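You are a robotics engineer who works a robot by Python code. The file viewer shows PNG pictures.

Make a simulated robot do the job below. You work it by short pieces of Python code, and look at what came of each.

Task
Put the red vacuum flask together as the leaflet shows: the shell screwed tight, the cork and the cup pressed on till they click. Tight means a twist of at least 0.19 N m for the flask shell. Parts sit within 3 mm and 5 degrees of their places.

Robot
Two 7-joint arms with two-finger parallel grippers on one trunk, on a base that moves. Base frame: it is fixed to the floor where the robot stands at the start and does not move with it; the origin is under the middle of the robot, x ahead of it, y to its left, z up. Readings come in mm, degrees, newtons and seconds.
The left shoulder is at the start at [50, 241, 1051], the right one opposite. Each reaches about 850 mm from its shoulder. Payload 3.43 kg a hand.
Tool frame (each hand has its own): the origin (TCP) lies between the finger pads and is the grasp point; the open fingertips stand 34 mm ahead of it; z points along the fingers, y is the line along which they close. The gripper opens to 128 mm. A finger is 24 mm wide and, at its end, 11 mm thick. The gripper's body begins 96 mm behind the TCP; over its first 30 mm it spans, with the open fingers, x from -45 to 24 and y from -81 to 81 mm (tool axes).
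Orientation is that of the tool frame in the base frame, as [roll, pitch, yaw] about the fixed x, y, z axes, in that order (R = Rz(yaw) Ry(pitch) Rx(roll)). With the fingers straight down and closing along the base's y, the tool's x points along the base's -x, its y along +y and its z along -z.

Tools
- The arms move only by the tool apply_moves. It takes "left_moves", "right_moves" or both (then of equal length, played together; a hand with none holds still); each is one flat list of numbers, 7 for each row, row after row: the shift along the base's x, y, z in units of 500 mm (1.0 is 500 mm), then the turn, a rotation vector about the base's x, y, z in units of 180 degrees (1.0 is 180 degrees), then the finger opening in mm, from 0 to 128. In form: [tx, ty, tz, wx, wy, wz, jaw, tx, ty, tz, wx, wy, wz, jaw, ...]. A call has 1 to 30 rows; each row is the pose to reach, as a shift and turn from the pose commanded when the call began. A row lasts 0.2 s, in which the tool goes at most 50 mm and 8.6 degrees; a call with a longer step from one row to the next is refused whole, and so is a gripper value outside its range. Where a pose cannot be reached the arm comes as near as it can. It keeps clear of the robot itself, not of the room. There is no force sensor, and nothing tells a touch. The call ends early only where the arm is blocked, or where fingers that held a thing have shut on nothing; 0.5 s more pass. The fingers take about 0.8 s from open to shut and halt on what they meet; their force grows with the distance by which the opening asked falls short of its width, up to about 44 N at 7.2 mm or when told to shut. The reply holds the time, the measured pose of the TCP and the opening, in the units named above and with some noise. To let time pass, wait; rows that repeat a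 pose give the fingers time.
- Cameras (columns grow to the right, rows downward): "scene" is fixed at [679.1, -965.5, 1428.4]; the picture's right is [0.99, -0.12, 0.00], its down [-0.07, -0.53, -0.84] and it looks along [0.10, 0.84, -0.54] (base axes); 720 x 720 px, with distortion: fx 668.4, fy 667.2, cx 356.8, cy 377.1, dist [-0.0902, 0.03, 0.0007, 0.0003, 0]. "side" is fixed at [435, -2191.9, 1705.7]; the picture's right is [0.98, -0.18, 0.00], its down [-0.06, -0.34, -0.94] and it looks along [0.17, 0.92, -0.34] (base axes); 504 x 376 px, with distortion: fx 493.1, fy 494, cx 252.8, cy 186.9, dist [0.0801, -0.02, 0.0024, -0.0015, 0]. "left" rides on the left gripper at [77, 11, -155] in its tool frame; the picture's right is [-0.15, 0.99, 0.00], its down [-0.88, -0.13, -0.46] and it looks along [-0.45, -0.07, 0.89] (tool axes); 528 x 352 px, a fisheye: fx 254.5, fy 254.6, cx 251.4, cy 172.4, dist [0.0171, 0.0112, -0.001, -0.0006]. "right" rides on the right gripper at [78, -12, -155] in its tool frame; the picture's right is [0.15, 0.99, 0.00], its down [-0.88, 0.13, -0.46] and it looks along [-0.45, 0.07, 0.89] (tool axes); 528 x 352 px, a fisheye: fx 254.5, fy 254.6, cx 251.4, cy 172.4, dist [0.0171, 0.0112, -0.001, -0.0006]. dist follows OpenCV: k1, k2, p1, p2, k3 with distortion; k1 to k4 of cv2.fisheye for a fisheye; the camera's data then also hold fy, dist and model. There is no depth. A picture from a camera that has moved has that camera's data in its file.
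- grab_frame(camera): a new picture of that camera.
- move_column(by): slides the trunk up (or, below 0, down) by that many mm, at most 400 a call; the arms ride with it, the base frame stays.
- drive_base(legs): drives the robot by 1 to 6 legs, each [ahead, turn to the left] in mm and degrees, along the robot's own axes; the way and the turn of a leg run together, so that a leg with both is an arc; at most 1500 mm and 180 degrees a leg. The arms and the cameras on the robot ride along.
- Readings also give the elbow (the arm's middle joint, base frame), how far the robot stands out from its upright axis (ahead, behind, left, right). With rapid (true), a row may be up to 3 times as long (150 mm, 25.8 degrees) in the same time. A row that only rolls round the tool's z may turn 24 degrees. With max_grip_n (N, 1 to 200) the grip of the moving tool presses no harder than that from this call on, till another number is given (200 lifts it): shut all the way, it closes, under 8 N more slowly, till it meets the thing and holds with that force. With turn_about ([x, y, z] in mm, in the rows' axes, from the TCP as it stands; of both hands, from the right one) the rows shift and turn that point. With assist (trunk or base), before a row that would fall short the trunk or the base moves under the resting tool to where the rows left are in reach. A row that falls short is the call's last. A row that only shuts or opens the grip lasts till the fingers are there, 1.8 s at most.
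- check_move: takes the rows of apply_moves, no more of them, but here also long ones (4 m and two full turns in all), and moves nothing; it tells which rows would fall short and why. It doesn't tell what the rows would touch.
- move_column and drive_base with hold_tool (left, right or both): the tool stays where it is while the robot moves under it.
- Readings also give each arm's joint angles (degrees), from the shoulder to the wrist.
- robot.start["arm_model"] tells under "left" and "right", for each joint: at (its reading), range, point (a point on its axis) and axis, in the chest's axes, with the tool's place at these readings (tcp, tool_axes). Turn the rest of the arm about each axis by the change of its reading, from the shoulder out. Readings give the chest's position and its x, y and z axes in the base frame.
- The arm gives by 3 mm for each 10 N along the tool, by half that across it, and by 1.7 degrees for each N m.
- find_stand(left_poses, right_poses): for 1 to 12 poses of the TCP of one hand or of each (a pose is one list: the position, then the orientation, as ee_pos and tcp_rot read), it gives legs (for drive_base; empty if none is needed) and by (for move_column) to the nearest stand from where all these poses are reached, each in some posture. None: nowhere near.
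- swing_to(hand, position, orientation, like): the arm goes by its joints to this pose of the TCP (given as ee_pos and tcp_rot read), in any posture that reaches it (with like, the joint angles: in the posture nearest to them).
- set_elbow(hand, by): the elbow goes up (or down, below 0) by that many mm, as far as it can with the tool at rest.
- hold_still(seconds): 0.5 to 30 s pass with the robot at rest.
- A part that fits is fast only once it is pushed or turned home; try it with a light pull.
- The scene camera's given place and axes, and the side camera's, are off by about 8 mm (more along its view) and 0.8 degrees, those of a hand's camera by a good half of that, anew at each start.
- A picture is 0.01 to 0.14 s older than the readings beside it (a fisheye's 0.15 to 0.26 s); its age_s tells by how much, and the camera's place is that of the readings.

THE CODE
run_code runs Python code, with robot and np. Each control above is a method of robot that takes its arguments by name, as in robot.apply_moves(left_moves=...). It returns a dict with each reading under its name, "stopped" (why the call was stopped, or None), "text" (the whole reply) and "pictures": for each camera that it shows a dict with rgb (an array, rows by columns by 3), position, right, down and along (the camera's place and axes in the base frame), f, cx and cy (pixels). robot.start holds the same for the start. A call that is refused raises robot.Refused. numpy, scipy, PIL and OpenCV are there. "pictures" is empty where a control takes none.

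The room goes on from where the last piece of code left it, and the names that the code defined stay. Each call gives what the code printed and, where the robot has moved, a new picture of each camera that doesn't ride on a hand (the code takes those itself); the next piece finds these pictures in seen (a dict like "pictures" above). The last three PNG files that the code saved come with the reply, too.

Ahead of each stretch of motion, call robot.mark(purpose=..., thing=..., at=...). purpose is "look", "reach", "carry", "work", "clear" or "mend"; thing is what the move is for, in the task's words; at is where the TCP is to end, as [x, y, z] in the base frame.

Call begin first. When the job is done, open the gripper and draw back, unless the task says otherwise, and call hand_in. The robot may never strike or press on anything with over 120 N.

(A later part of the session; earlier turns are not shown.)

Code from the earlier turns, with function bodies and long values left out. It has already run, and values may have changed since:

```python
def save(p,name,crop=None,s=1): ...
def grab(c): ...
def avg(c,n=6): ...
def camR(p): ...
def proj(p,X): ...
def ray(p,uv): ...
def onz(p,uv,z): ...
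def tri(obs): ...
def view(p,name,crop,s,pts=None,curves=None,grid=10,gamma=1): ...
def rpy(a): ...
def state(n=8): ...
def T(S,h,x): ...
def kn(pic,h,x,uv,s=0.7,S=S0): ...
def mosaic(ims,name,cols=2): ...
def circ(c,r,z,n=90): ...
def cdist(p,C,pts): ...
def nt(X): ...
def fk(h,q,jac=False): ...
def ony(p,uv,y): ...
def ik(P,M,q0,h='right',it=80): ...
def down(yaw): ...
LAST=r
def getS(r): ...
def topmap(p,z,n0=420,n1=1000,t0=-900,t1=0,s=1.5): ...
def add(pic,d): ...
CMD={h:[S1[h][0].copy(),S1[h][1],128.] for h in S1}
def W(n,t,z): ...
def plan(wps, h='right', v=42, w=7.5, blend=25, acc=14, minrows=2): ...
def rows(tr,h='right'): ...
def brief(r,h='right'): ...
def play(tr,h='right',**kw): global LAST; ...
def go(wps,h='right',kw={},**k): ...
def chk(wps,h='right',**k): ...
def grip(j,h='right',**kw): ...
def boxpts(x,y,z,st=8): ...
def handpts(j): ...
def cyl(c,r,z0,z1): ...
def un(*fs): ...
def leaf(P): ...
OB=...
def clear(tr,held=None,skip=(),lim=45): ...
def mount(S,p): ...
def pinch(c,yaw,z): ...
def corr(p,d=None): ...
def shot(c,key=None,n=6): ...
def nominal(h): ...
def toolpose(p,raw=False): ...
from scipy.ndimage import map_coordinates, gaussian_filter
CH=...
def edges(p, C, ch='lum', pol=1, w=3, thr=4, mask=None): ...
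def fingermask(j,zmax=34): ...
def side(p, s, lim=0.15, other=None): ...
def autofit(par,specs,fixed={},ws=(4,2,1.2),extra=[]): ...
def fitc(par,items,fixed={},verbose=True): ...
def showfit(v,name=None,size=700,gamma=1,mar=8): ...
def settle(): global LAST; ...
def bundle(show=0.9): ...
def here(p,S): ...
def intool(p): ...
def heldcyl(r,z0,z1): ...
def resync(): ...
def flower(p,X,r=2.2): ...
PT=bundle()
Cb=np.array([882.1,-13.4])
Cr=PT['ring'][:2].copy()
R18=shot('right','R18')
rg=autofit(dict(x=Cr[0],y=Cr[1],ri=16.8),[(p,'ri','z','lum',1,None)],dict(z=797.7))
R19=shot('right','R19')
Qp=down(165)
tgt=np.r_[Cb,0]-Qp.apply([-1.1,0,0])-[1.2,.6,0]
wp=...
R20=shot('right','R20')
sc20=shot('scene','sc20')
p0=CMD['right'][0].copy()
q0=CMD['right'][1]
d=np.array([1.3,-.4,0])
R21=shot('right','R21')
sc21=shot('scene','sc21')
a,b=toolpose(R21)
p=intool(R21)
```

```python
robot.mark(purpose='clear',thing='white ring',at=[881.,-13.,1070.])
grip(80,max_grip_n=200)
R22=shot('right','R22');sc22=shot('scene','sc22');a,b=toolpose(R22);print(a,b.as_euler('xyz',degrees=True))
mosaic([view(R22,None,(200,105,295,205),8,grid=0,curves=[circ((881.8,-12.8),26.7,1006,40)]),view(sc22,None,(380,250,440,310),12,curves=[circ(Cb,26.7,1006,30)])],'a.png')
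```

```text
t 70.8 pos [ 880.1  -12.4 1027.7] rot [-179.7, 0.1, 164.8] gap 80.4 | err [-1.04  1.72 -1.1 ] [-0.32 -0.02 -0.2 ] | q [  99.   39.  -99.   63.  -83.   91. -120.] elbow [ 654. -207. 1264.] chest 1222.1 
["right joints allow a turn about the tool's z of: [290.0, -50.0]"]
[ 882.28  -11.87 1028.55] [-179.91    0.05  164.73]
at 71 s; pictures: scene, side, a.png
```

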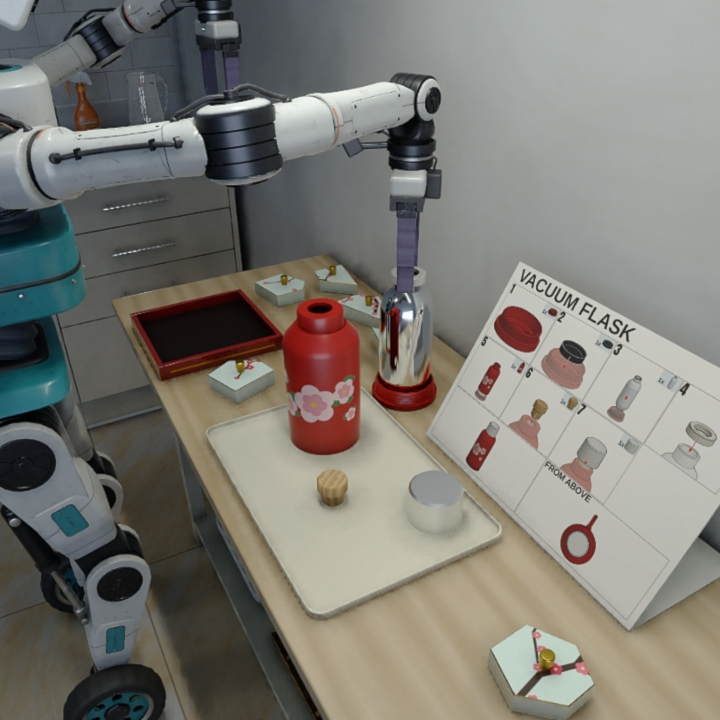

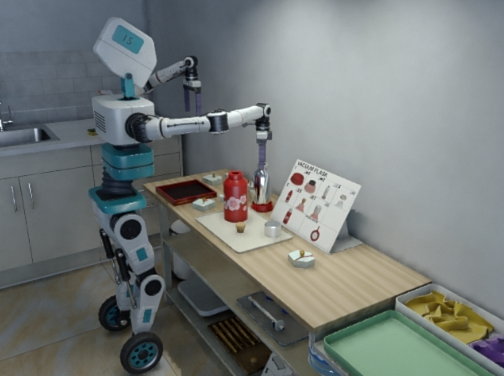

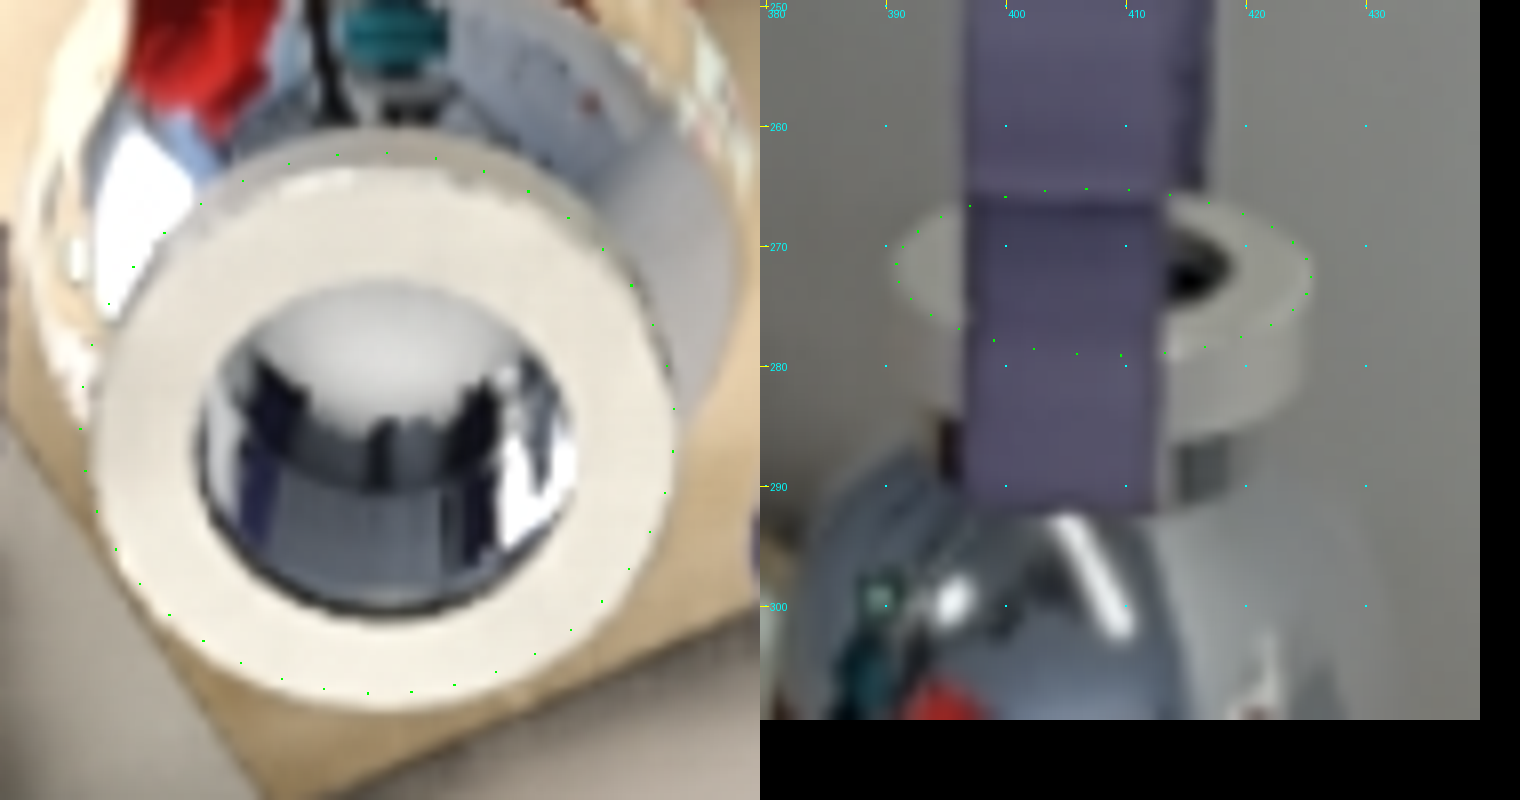

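```python
OB['liner']=un(cyl(Cb,43.6,780,962),cyl(Cb,35,780,976),cyl(Cb,27,780,1006.5))
Cs=PT['shell'][:2].copy();p0=CMD['right'][0].copy()
robot.mark(purpose='reach',thing='flask shell',at=[737.3,-112.4,1018.])
off=np.array([1,1.8,0])
wp=[(np.r_[p0[:2],1072],None,84),(np.r_[Cs,1072]-off,down(163),86),(np.r_[Cs,1046]-off,None,86)]
clear(plan(wp,v=15,blend=20))
go(wp,blend=20,acc=10);S23=settle();R23=shot('right','R23');sc23=shot('scene','sc23');sd23=shot('side','sd23')
a,b=toolpose(R23);print(a,b.as_euler('xyz',degrees=True))
p=R23
sh=autofit(dict(x=Cs[0],y=Cs[1],ri=17.4,r=32.4),[(p,'ri','z','r',1,None),(p,'r','z','g',0,side(p,-1,.5))],dict(z=1003.6))
view(R23,'a.png',(0,0,528,352),2.8,grid=20,pts=proj(R23,np.array(list(PT.values()))),curves=[circ((sh['x'],sh['y']),32.4,1003.6),circ((sh['x'],sh['y']),55.7,785.3)])
view(sc23,'b.png',(355,255,465,420),7,curves=[circ(Cb,26.7,1006,30)])
```

```text
clear 18 {('liner', 'fing'): (13, 0), ('shell', 'fing'): (12, 17)}
t 73.2 pos [ 736.1 -113.2 1046.2] rot [179.8, -0.1, 162.7] gap 84.3 | err [-0.18  1.04  0.2 ] [ 0.22  0.04 -0.3 ] | q [ 106.   71.  -98.  109.  -82.   95. -104.] elbow [ 563. -356. 1253.] chest 1222.3 
["right joints allow a turn about the tool's z of: [270.0, -60.0]"]
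t 73.7 pos [ 736.3 -112.9 1046.3] rot [179.8, -0.1, 162.8] gap 84.3 | err [0.02 1.34 0.3 ] [ 0.22  0.04 -0.2 ] | q [ 106.   71.  -98.  109.  -82.   95. -104.] elbow [ 563. -356. 1253.] chest 1222.2 
[ 738.16 -112.4  1045.53] [179.9   -0.29 162.61]
{'x': 738.5, 'y': -112.4, 'ri': 17.5, 'r': 31.4, 'z': 1003.6} med 0.1 n 175
at 74 s; pictures: scene, side, a.png, b.png
```

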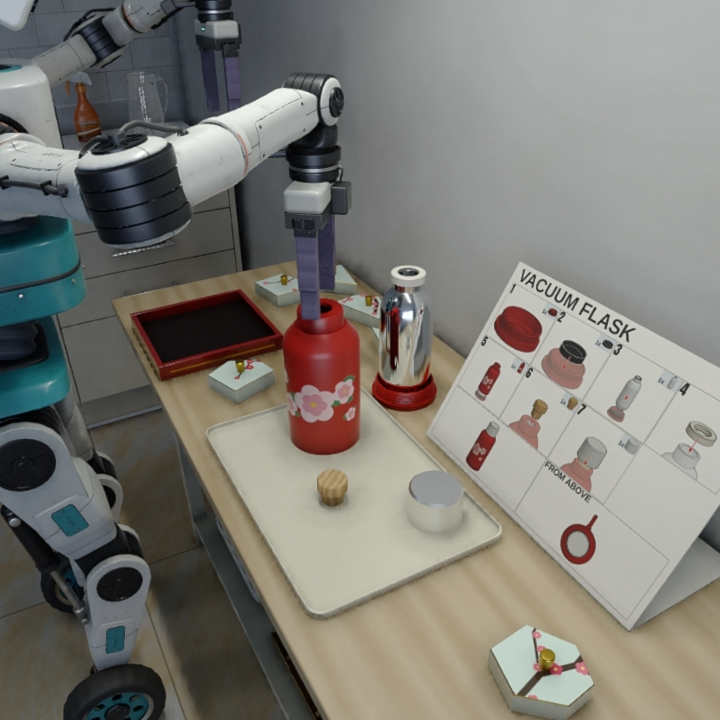

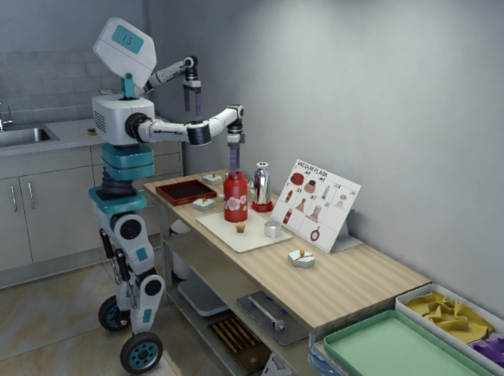

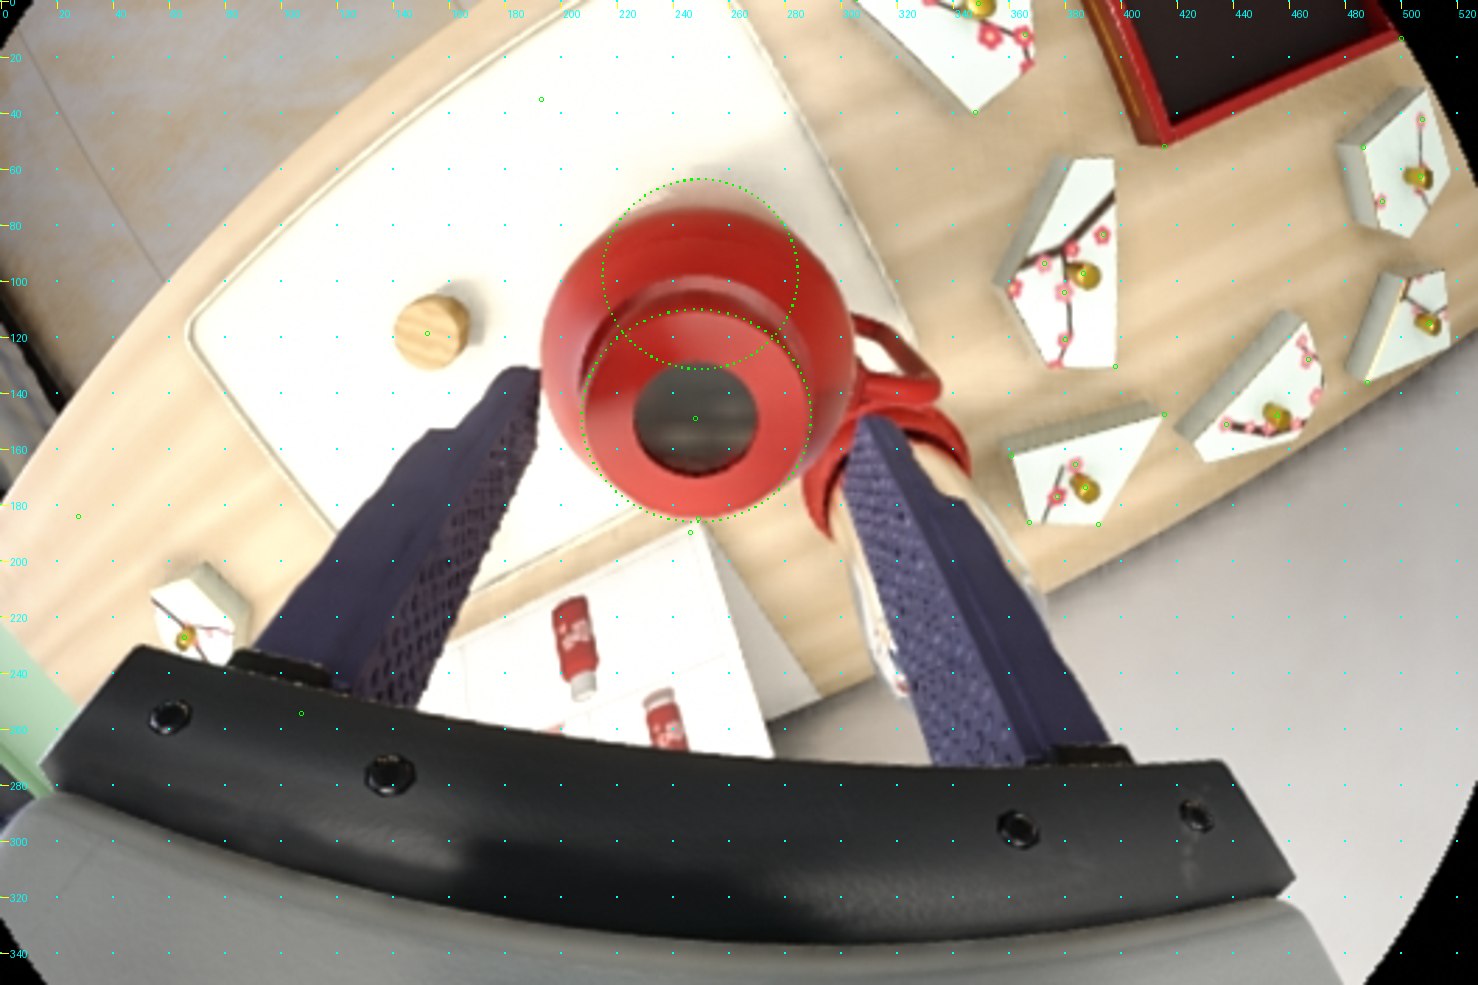

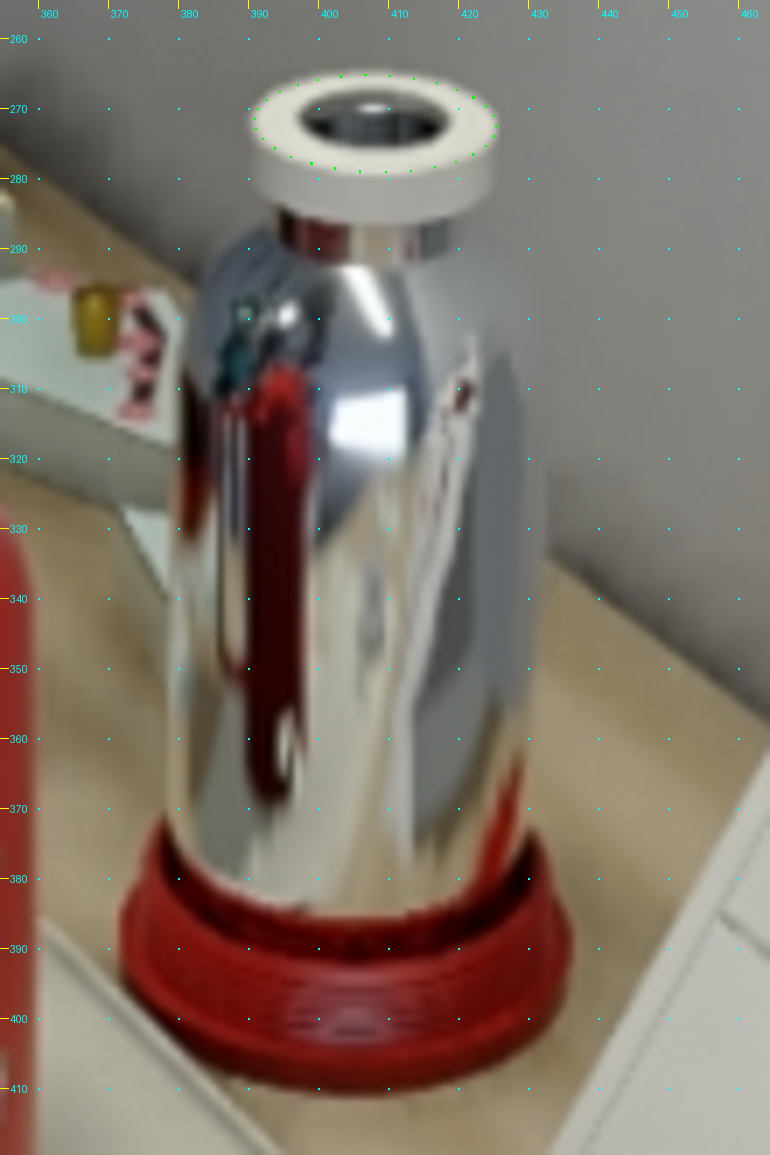

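```python
OB.pop('shell')
pg=CMD['right'][0]+np.r_[sh['x'],sh['y'],1016.5]-a
HS=np.r_[heldcyl(56,55,231),heldcyl(33,13,36),boxpts((-7,7),(55,102),(72,182))]
wpc=[(np.r_[pg[:2],1215],down(175),None),(W(700,-355,1250),down(185),None),(np.r_[Cb,1250]-[.8,.8,0],down(200),None)]
wp=[(pg,None,76)]+wpc
chk(wp+[(np.r_[Cb,1045],down(205),None)],blend=15);clear(plan(wp,v=15,blend=15),HS)
```

```text
18 rows: every row is in reach
clear 29 {('liner', 'held'): (12, 22)}
at 74 s; pictures: scene, side
```

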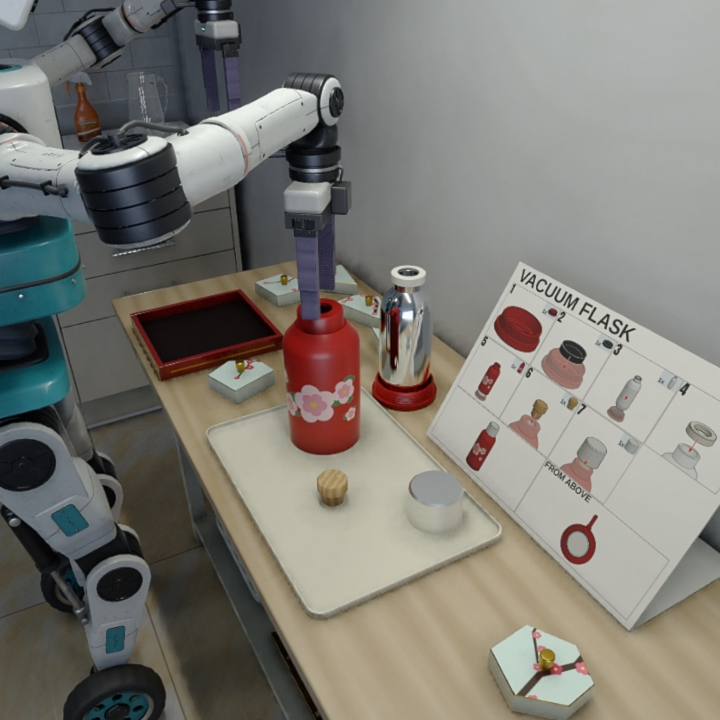

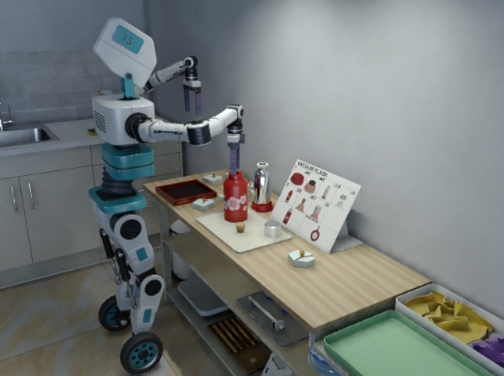

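```python
go([(pg,None,77)],acc=8)
grip(0,max_grip_n=32)
R24=shot('right','R24');sc24=shot('scene','sc24');p=intool(R24);a24,b24=toolpose(R24);print(a24,b24.as_euler('xyz',degrees=True))
vs=autofit(dict(x=0,y=0,z=-13),[(p,'ri','z','r',1,None)],dict(ri=17.5))
assert 58<LAST['right_finger_gap']<68
robot.mark(purpose='carry',thing='flask shell',at=[882.,-13.4,1043.])
go([(np.r_[pg[:2],1200],down(175),None),(W(695,-356,1251),down(185),None)],blend=25,acc=8)
S25=settle();R25=shot('right','R25');sc25=shot('scene','sc25');a,b=toolpose(R25);print(a,b.as_euler('xyz',degrees=True))
p=intool(R25);vs=autofit(dict(x=0,y=0,z=-13),[(p,'ri','z','r',1,None)],dict(ri=17.5))
def shellc(a,b): return [a+b.apply(circ((0,0),r,z,60)) for r,z in[(55.7,231.2),(55.7,150),(55.7,70),(32,13)]]
view(sc25,'a.png',(290,90,450,330),5,curves=shellc(a,b),grid=0)
mosaic([view(R24,None,(170,45,350,205),4,grid=0,curves=shellc(a24,b24)[:1]),view(R25,None,(170,45,350,205),4,grid=0,curves=shellc(a,b)[:1])],'b.png')
```

```text
t 74.8 pos [ 736.9 -111.8 1018.1] rot [179.8, -0.2, 162.8] gap 77.3 | err [0.25 2.48 1.13] [ 0.25  0.13 -0.2 ] | q [ 103.   71.  -99.  109.  -85.   91. -104.] elbow [ 568. -360. 1243.] chest 1222.2 
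["right joints allow a turn about the tool's z of: [270.0, -60.0]"]
t 76.4 pos [ 736.8 -112.  1018.1] rot [179.8, -0.2, 162.8] gap 65.5 | err [0.15 2.28 1.13] [ 0.25  0.13 -0.2 ] | q [ 103.   71.  -99.  109.  -85.   91. -104.] elbow [ 568. -360. 1243.] chest 1222.2 
["right joints allow a turn about the tool's z of: [270.0, -60.0]"]
[ 738.27 -113.9  1015.46] [179.82  -0.35 162.65]
{'x': 0.8, 'y': -0.2, 'z': -12.6, 'ri': 17.5} med 0.1 n 123
t 79.3 pos [ 776.8  -82.6 1250.7] rot [179.9, -0.2, -175.2] gap 65.5 | err [ 0.35  0.4  -0.3 ] [ 0.08  0.21 -0.2 ] | q [ 135.   48. -110.   77.  -64.  111. -136.] elbow [ 582. -279. 1374.] chest 1222.1 
["right joints allow a turn about the tool's z of: [320.0, -30.0]"]
t 79.8 pos [ 776.8  -82.4 1250.6] rot [179.9, -0.2, -175.3] gap 65.5 | err [ 0.35  0.6  -0.4 ] [ 0.08  0.21 -0.3 ] | q [ 135.   48. -110.   77.  -64.  111. -136.] elbow [ 582. -279. 1374.] chest 1222.1 
[ 777.35  -80.93 1250.95] [ 179.9   -0.2 -175.4]
{'x': -1.6, 'y': -0.5, 'z': -16.3, 'ri': 17.5} med 0.26 n 112
at 80 s; pictures: scene, side, a.png, b.png
```

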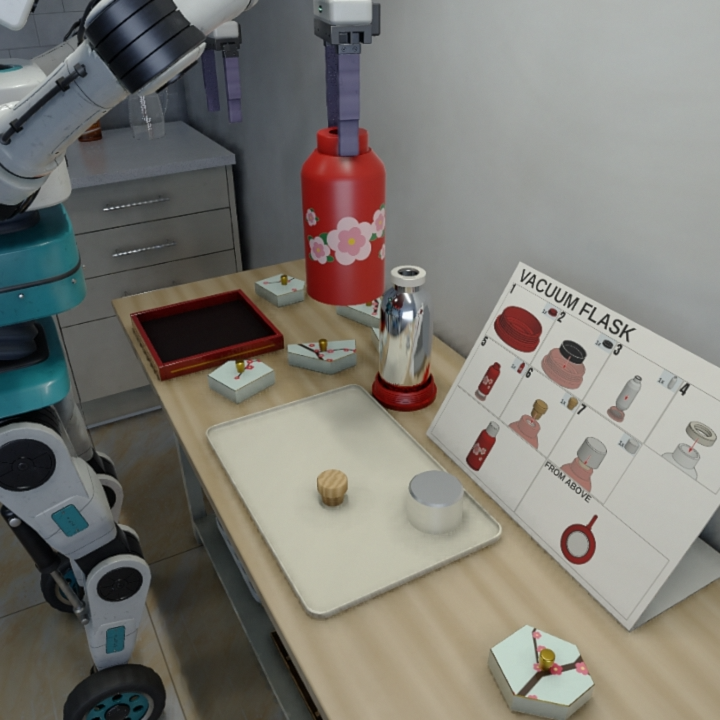

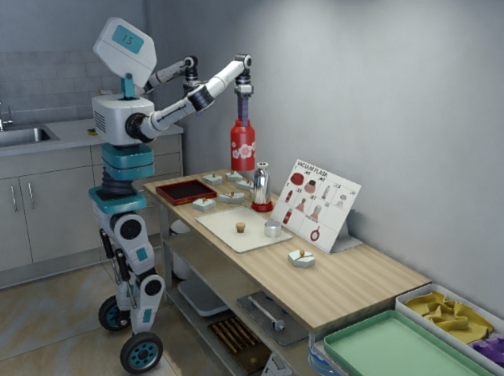

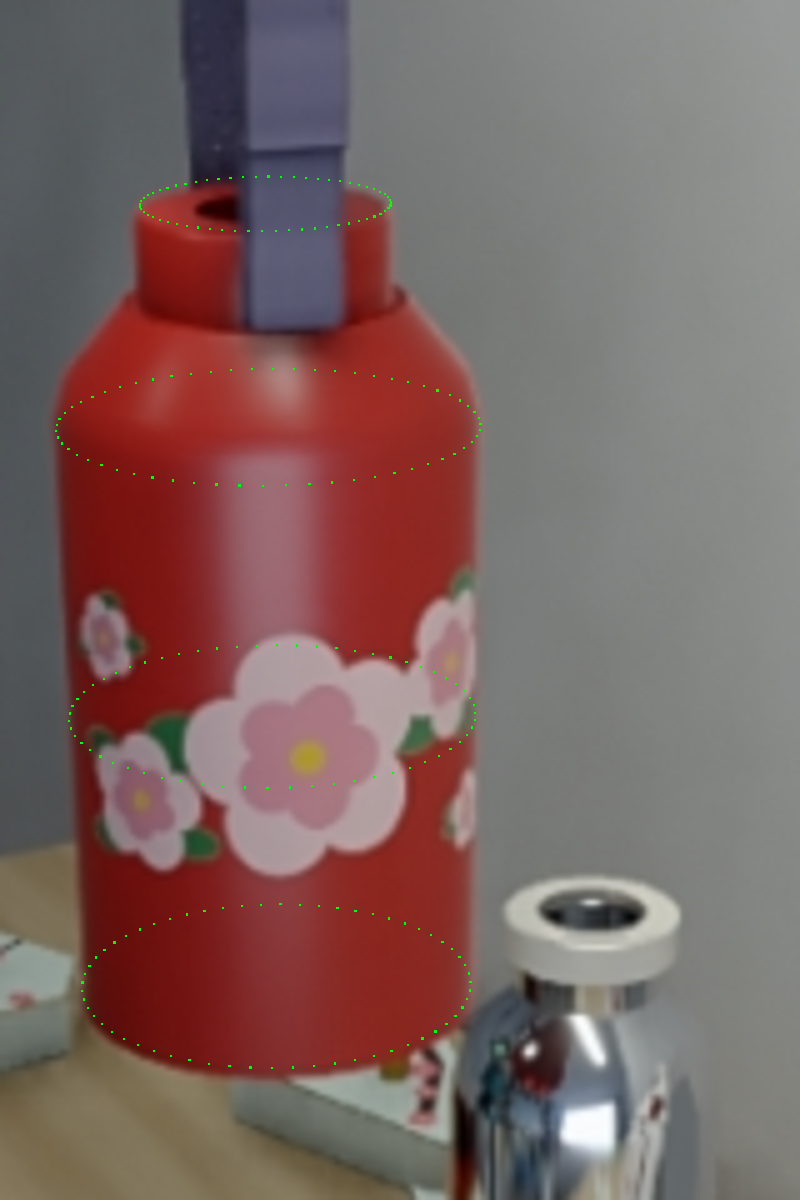

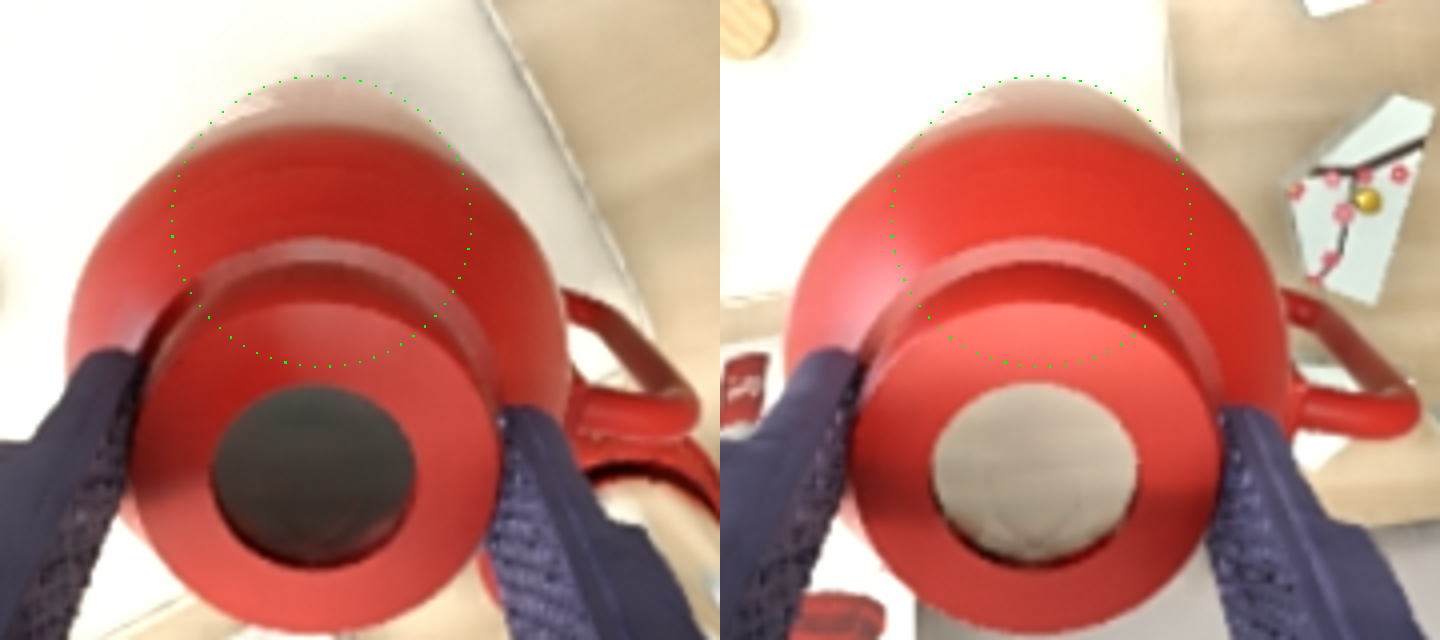

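```python
sb=np.array([.8,.2,12.6])+b24.inv().apply([0,0,-218.3]);print(sb)
go([(np.r_[Cb,1252]-[.8,1.2,0],down(197),None)],acc=8)
S26=settle();R26=shot('right','R26');sc26=shot('scene','sc26');a,b=toolpose(R26);print(a,b.as_euler('xyz',degrees=True),'bottom',a+b.apply([sb[0],0,231]))
L26=shot('left',None)
mosaic([view(sc26,None,(350,200,470,330),6,curves=shellc(a,b)[:2],grid=0),view(R26,None,(170,30,350,205),4,grid=0,curves=[circ(Cb,55.9,783)])],'a.png')
view(L26,'b.png',(0,100,160,260),5,grid=0,curves=shellc(a,b)[:1]+[circ(Cb,55.9,783),circ(Cb,26.7,1006)])
```

```text
[ -0.54  -0.48 230.89]
t 81.7 pos [ 881.   -13.1 1249.9] rot [179.9, 0.0, -162.9] gap 65.5 | err [-0.3  1.5 -2.1] [0.1  0.03 0.1 ] | q [ 121.   20. -112.   28.  -67.  111. -170.] elbow [ 626. -125. 1372.] chest 1222.2 
["right joints allow a turn about the tool's z of: [340.0, 0.0]"]
t 82.2 pos [ 881.   -13.2 1249.8] rot [-180.0, 0.0, -163.0] gap 65.5 | err [-0.3  1.4 -2.2] [-0. -0. -0.] | q [ 121.   20. -112.   28.  -67.  111. -170.] elbow [ 630. -127. 1371.] chest 1222.1 
[ 881.88  -12.94 1250.76] [ 179.83   -0.06 -162.99] bottom [ 881.98  -12.19 1019.76]
at 82 s; pictures: scene, side, a.png, b.png
```

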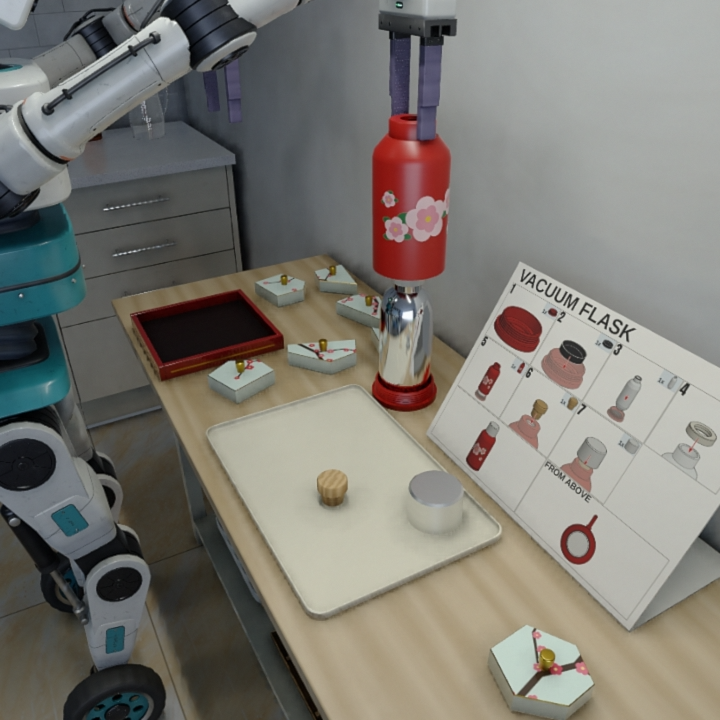

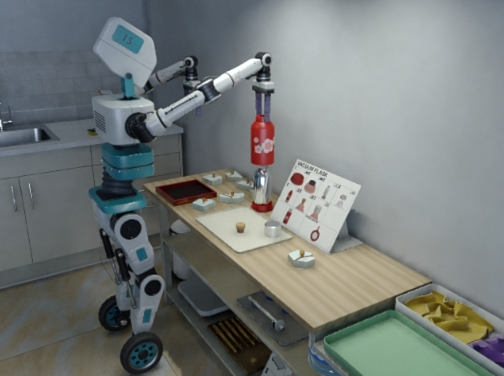

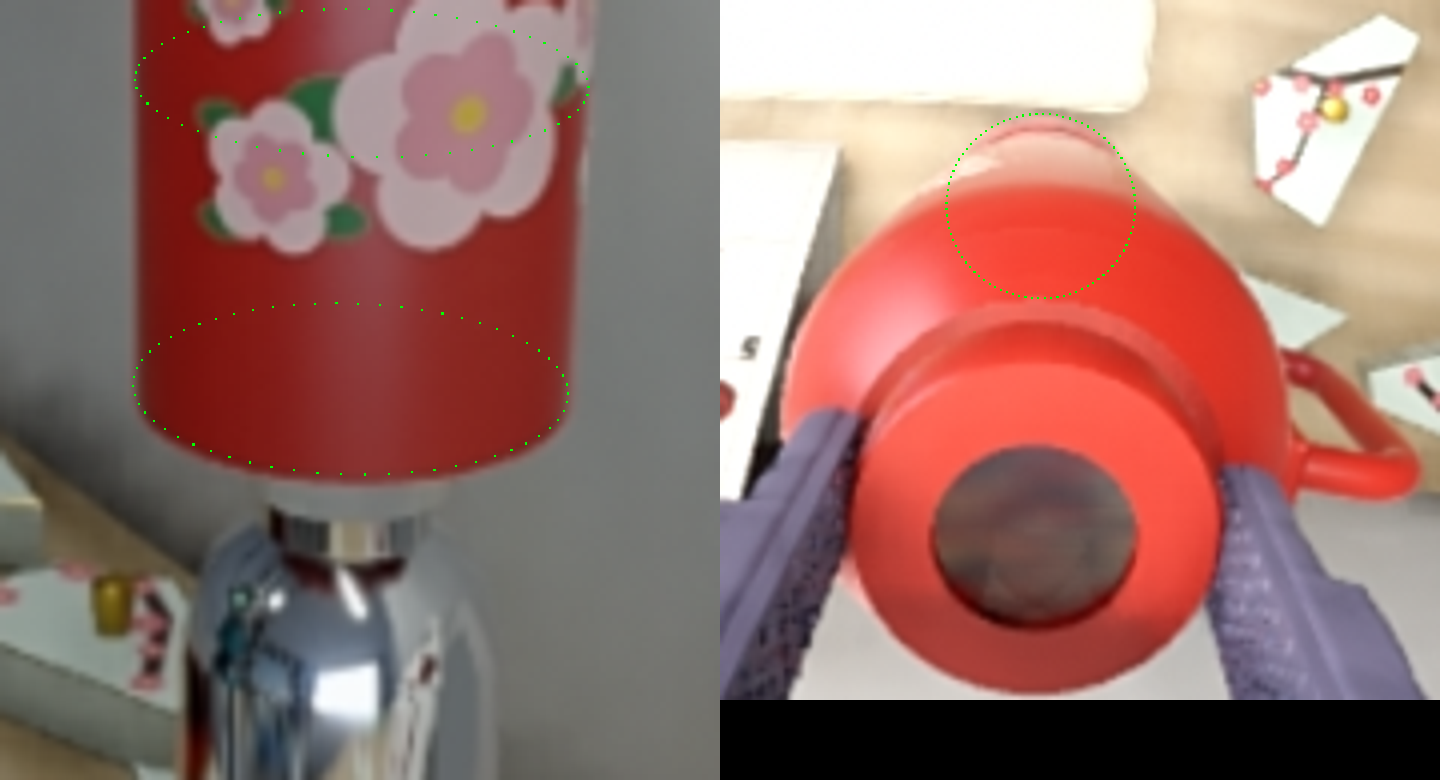

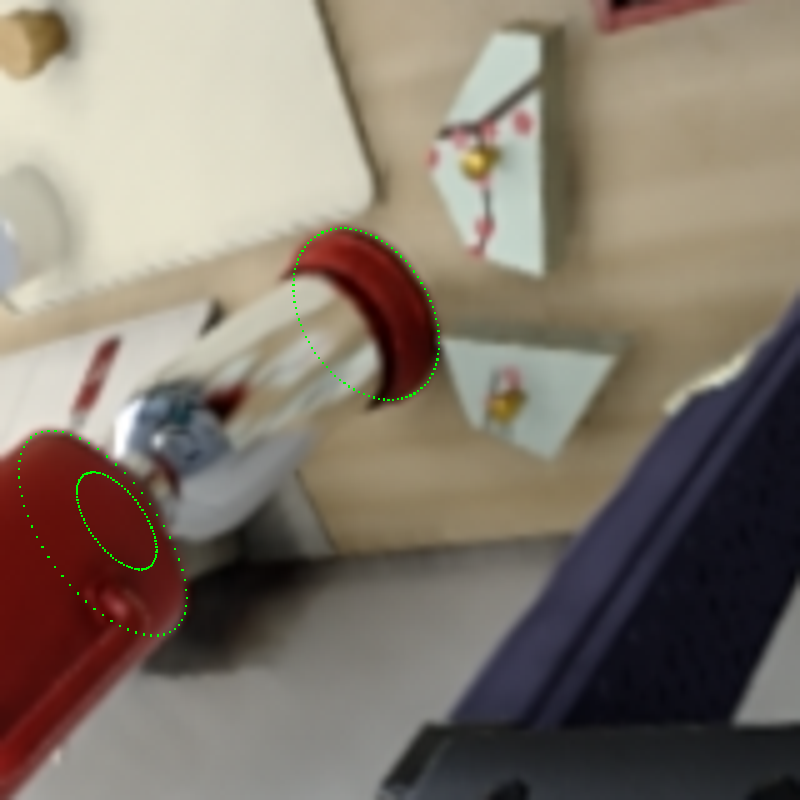

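```python
p0=CMD['right'][0].copy()
go([(p0+[-.3,-.7,-50],down(197),None),(p0+[-.3,-.7,-202],down(207),None)],v=28,acc=7,blend=5)
S27=settle();R27=shot('right','R27');sc27=shot('scene','sc27');L27=shot('left',None);a,b=toolpose(R27);print(a,b.as_euler('xyz',degrees=True),'bottom',a+b.apply([sb[0],0,231]))
mosaic([view(sc27,None,(362,340,447,420),9,grid=0,gamma=.7),view(R27,None,(205,50,295,110),8.5,grid=0,gamma=1.5),view(sc27,None,(362,340,447,420),9,curves=shellc(a,b)[:1]+[circ(Cb,55.9,783)],grid=0,gamma=.7),view(L27,None,(45,135,100,190),13,grid=0,gamma=.7,curves=shellc(a,b)[:1]+[circ(Cb,55.9,783)])],'a.png')
```

```text
t 84.8 pos [ 881.7  -15.  1049.7] rot [-180.0, -0.1, -153.4] gap 65.5 | err [ 0.7  0.3 -0.3] [-0.05  0.09 -0.4 ] | q [ 109.   36. -114.   62.  -71.   86. -164.] elbow [ 646. -204. 1298.] chest 1222.2 
["right joints allow a turn about the tool's z of: [340.0, 0.0]"]
t 85.3 pos [ 881.7  -15.2 1050. ] rot [-179.9, -0.1, -153.4] gap 65.5 | err [0.7 0.1 0. ] [-0.13  0.04 -0.4 ] | q [ 109.   36. -114.   62.  -71.   86. -164.] elbow [ 647. -201. 1297.] chest 1222.2 
[ 881.83  -13.72 1048.38] [-179.89   -0.   -153.43] bottom [882.51 -13.88 817.38]
at 85 s; pictures: scene, side, a.png
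```

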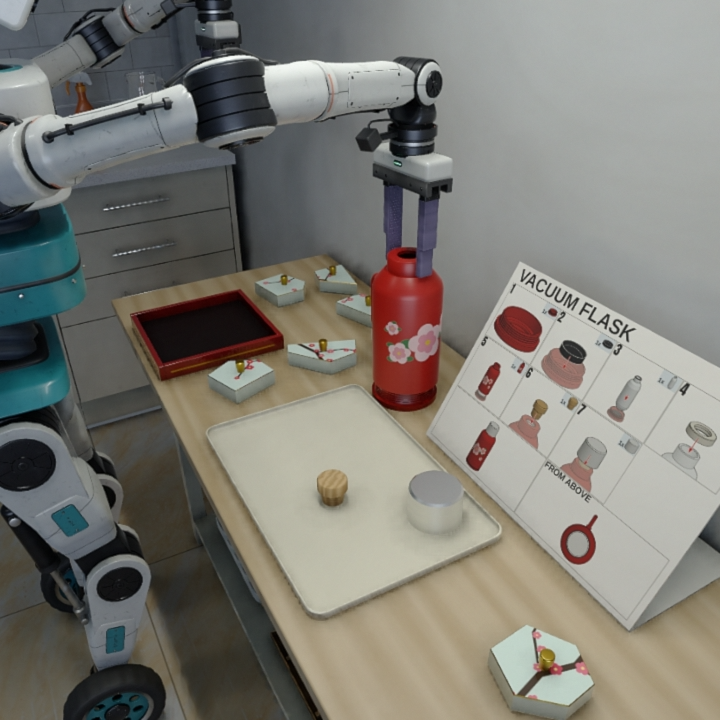

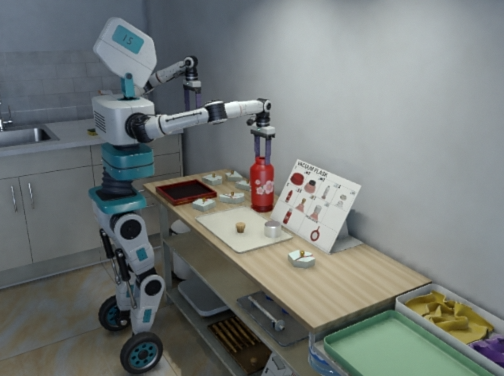

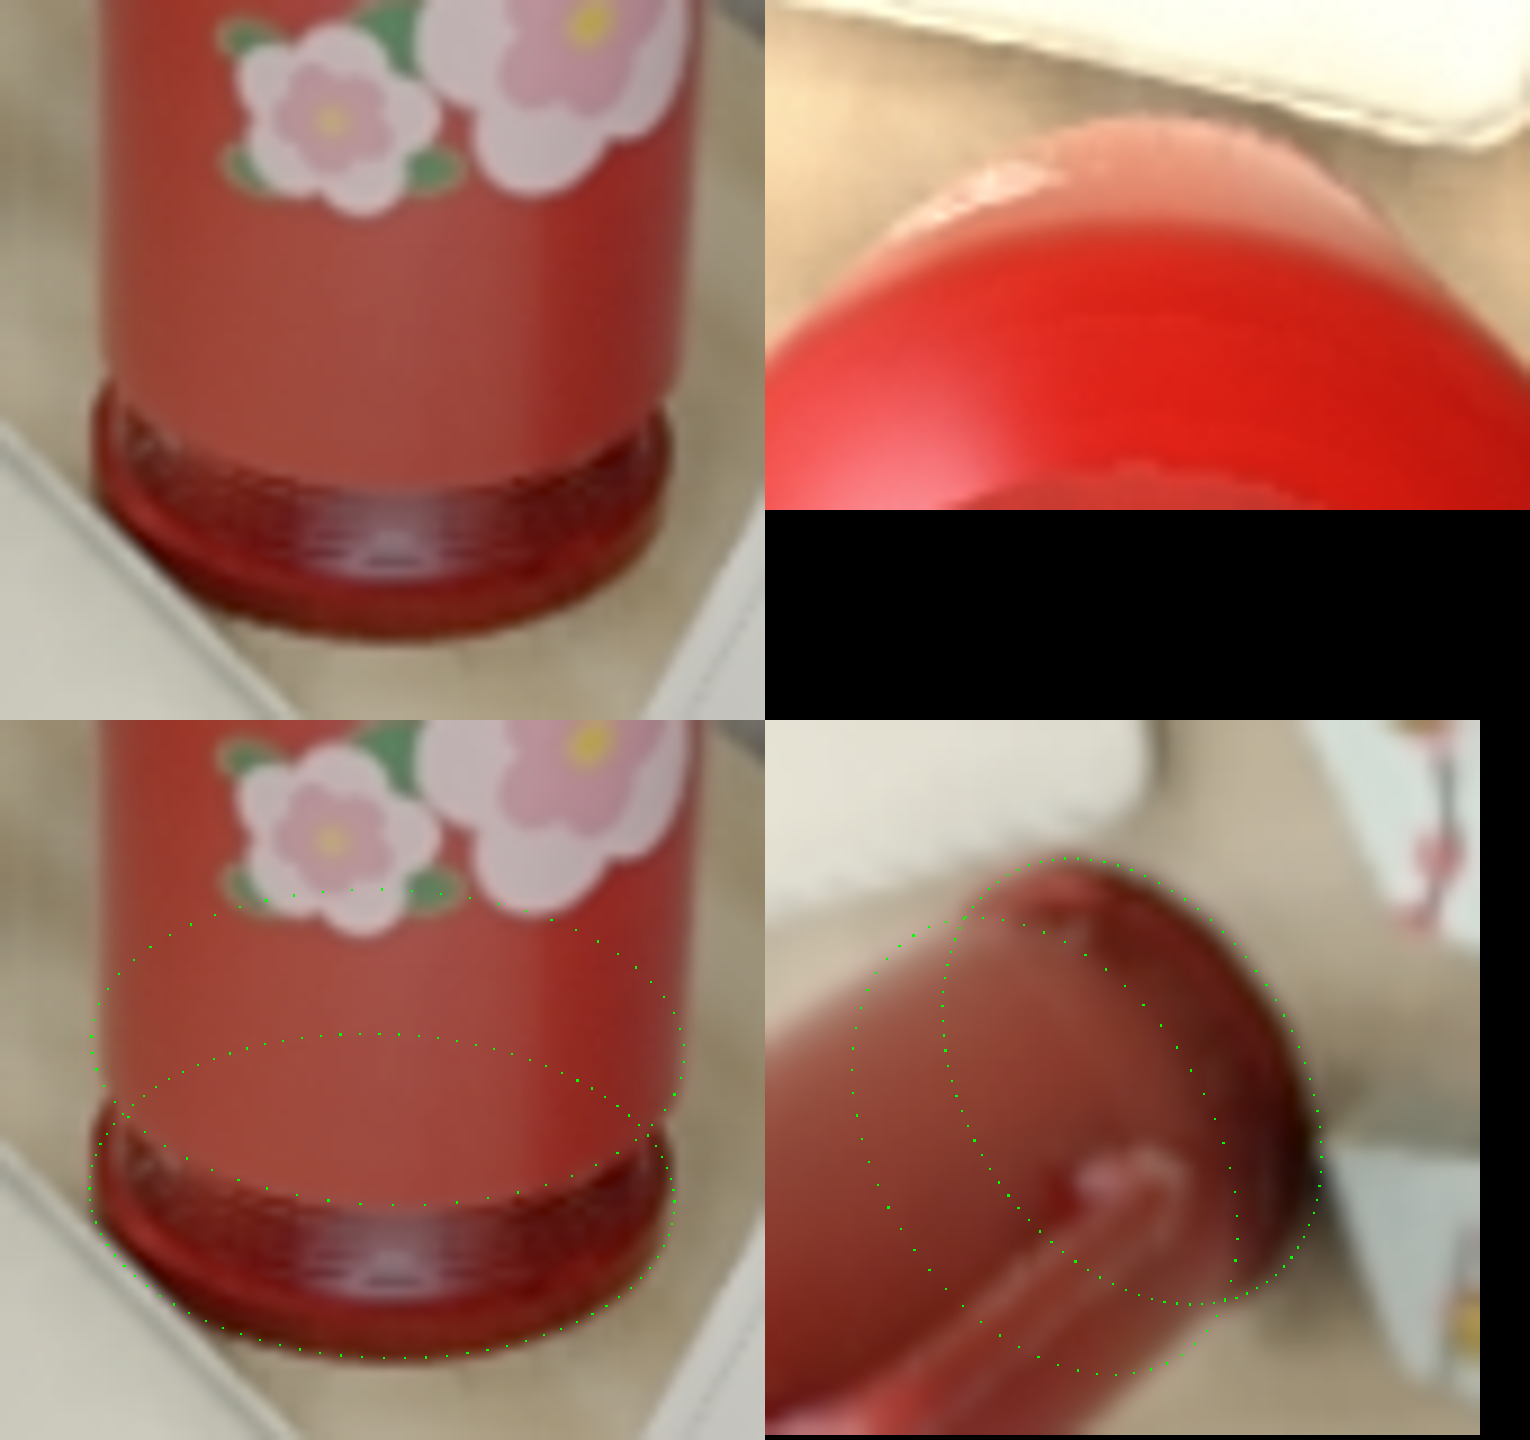

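```python
def baseshell(sc_,L_,z,c=None,show=None):
    c=Cb if c is None else c
    vb=autofit(dict(x=c[0],y=c[1],r=55.5,z=783),[(sc_,'r','z','g',1,side(sc_,1,0)),(L_,'r','z','g',1,side(L_,1,0))],ws=(2,1.2))
    vs=autofit(dict(x=c[0],y=c[1],z=z),[(sc_,'r','z','r',-1,side(sc_,1,.4)),(L_,'r','z','r',-1,side(L_,1,.4))],dict(r=55.2),ws=(2,1.2))
    if show: mosaic(showfit(vb,gamma=.7)+showfit(vs,gamma=.7),show)
    return vb,vs
def silh(p,zs,c=None,r=55.2,w=3):
    # lateral offset of a red cylinder's axis as seen by camera p
    c=Cb if c is None else c;d=c-p['position'][:2];d/=np.linalg.norm(d);l=np.array([d[1],-d[0]]);I=gaussian_filter(CH['red'](p['rgb'].astype(float))-.5*p['rgb'][...,1],.5);o=[]
    for z in zs:
        e=[]
        for s in(-1,1):
            rr=np.arange(r-6,r+6,.1);U=proj(p,np.c_[c+s*rr[:,None]*l,np.full(len(rr),z)]);V=map_coordinates(I,[U[:,1],U[:,0]],order=3);e.append(s*rr[np.gradient(V).argmin()])
        o.append((z,(e[0]+e[1])/2,(e[1]-e[0])/2))
    return np.array(o).T
baseshell(sc27,L27,817.4,show='a.png')
print(silh(sc27,[785,788,822,830,840,850,860,940,950,960,970]))
print(silh(L27,[785,788,822,830,840,850,860,940,950,960,970]))
```

```text
{'x': 881.7, 'y': -14.6, 'r': 54.8, 'z': 781.8} med 0.1 n 115
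{'x': 882.3, 'y': -15.2, 'z': 815.9, 'r': 55.2} med 0.22 n 83
[[785.   788.   822.   830.   840.   850.   860.   940.   950.   960.   970.  ]
 [ -0.2   -0.25   0.6    0.65   0.85   0.7    0.45  -1.5   -1.55  -1.65  -1.75]
 [ 55.5   55.55  54.8   54.85  54.95  54.8   54.75  56.5   56.65  56.85  56.55]]
[[785.   788.   822.   830.   840.   850.   860.   940.   950.   960.   970.  ]
 [  0.4    0.4    0.45   1.     1.     0.95   1.25   2.9    2.7    3.4    5.55]
 [ 56.    55.9   53.05  53.7   53.8   53.75  53.85  54.2   53.9   53.5   55.55]]
at 85 s; pictures: a.png
```

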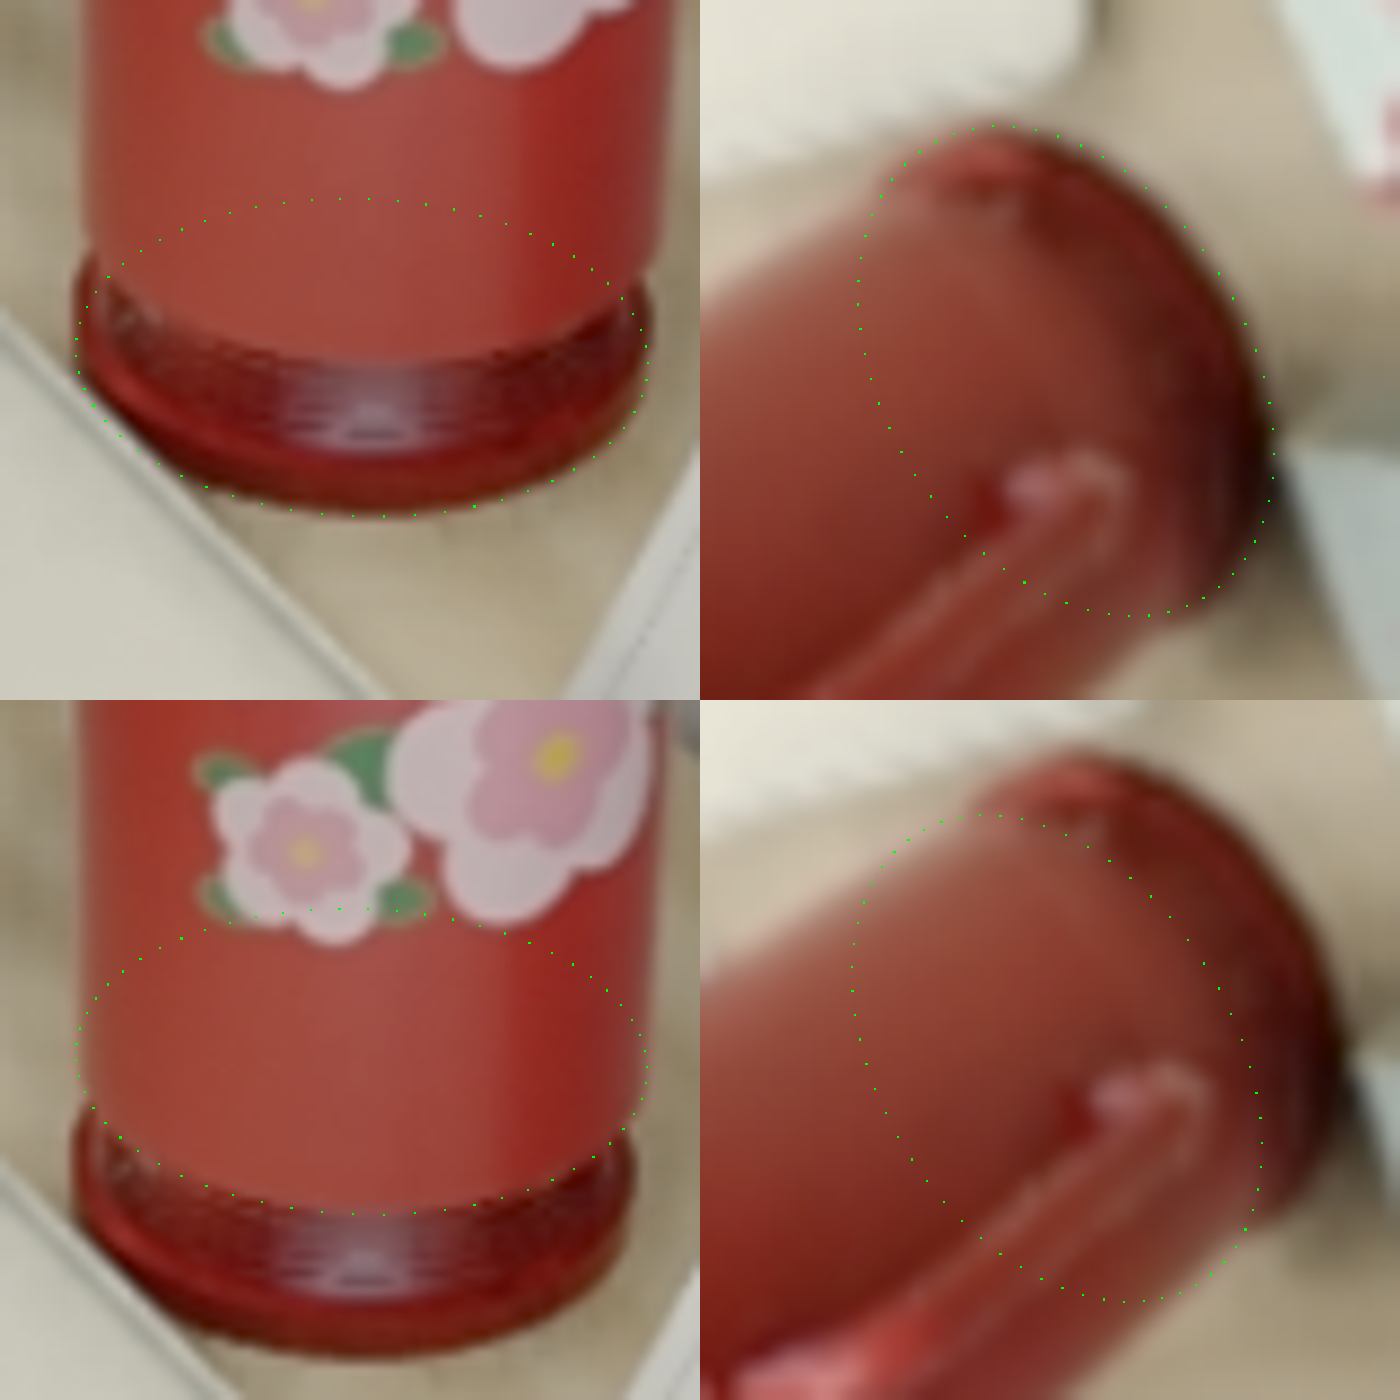

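```python
def status(name=None):
    R=shot('right',None,3);s=shot('scene',None,6);a,b=toolpose(R)
    print('cmd z %.1f yaw %.2f'%(CMD['right'][0][2],CMD['right'][1].as_euler('xyz',degrees=True)[2]),'| cam',a,'dz %.1f'%(a[2]-CMD['right'][0][2]),'drot',np.degrees((b*CMD['right'][1].inv()).as_rotvec()))
    vb=autofit(dict(x=Cb[0],y=Cb[1]),[(s,'r','z','g',1,side(s,1,0))],dict(r=54.8,z=782.2),ws=(3,1.2))
    try: vs=autofit(dict(x=vb['x'],z=a[2]-231.5),[(s,'r','z','r',-1,side(s,1,.4))],dict(r=55.2,y=vb['y']),ws=(2,1.2))
    except Exception as e: print(e)
    if name: mosaic([view(s,None,(362,340,447,420),8,grid=0,gamma=.7),view(R,None,(170,45,350,205),4,grid=0)],name)
    return R,s,a,b
status()
p0=CMD['right'][0]+[-.7,.6,0];q0=CMD['right'][1]
play([(p0+[0,0,-z],q0,0) for z in [2.5,5,7.5,10]])
_=status('a.png')
```

```text
cmd z 1050.0 yaw -153.00 | cam [ 881.83  -13.72 1048.38] dz -1.6 drot [-0.1  -0.05 -0.43]
{'x': 881.4, 'y': -15.2, 'r': 54.8, 'z': 782.2} med 0.12 n 59
{'x': 882.1, 'z': 815.8, 'r': 55.2, 'y': -15.2} med 0.22 n 44
t 86.4 pos [ 879.8  -12.3 1040.7] rot [-179.9, -0.1, -153.4] gap 65.5 | err [-0.5  2.4  0.7] [-0.13  0.04 -0.4 ] | q [ 109.   36. -116.   62.  -70.   85. -164.] elbow [ 646. -200. 1299.] chest 1221.1 
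["right joints allow a turn about the tool's z of: [340.0, -10.0]"]
cmd z 1040.0 yaw -153.00 | cam [ 880.66  -13.93 1039.82] dz -0.2 drot [-0.15  0.14 -0.48]
{'x': 881.4, 'y': -15.2, 'r': 54.8, 'z': 782.2} med 0.12 n 59
{'x': 880.5, 'z': 806.9, 'r': 55.2, 'y': -15.2} med 0.25 n 43
at 86 s; pictures: scene, side, a.png
```

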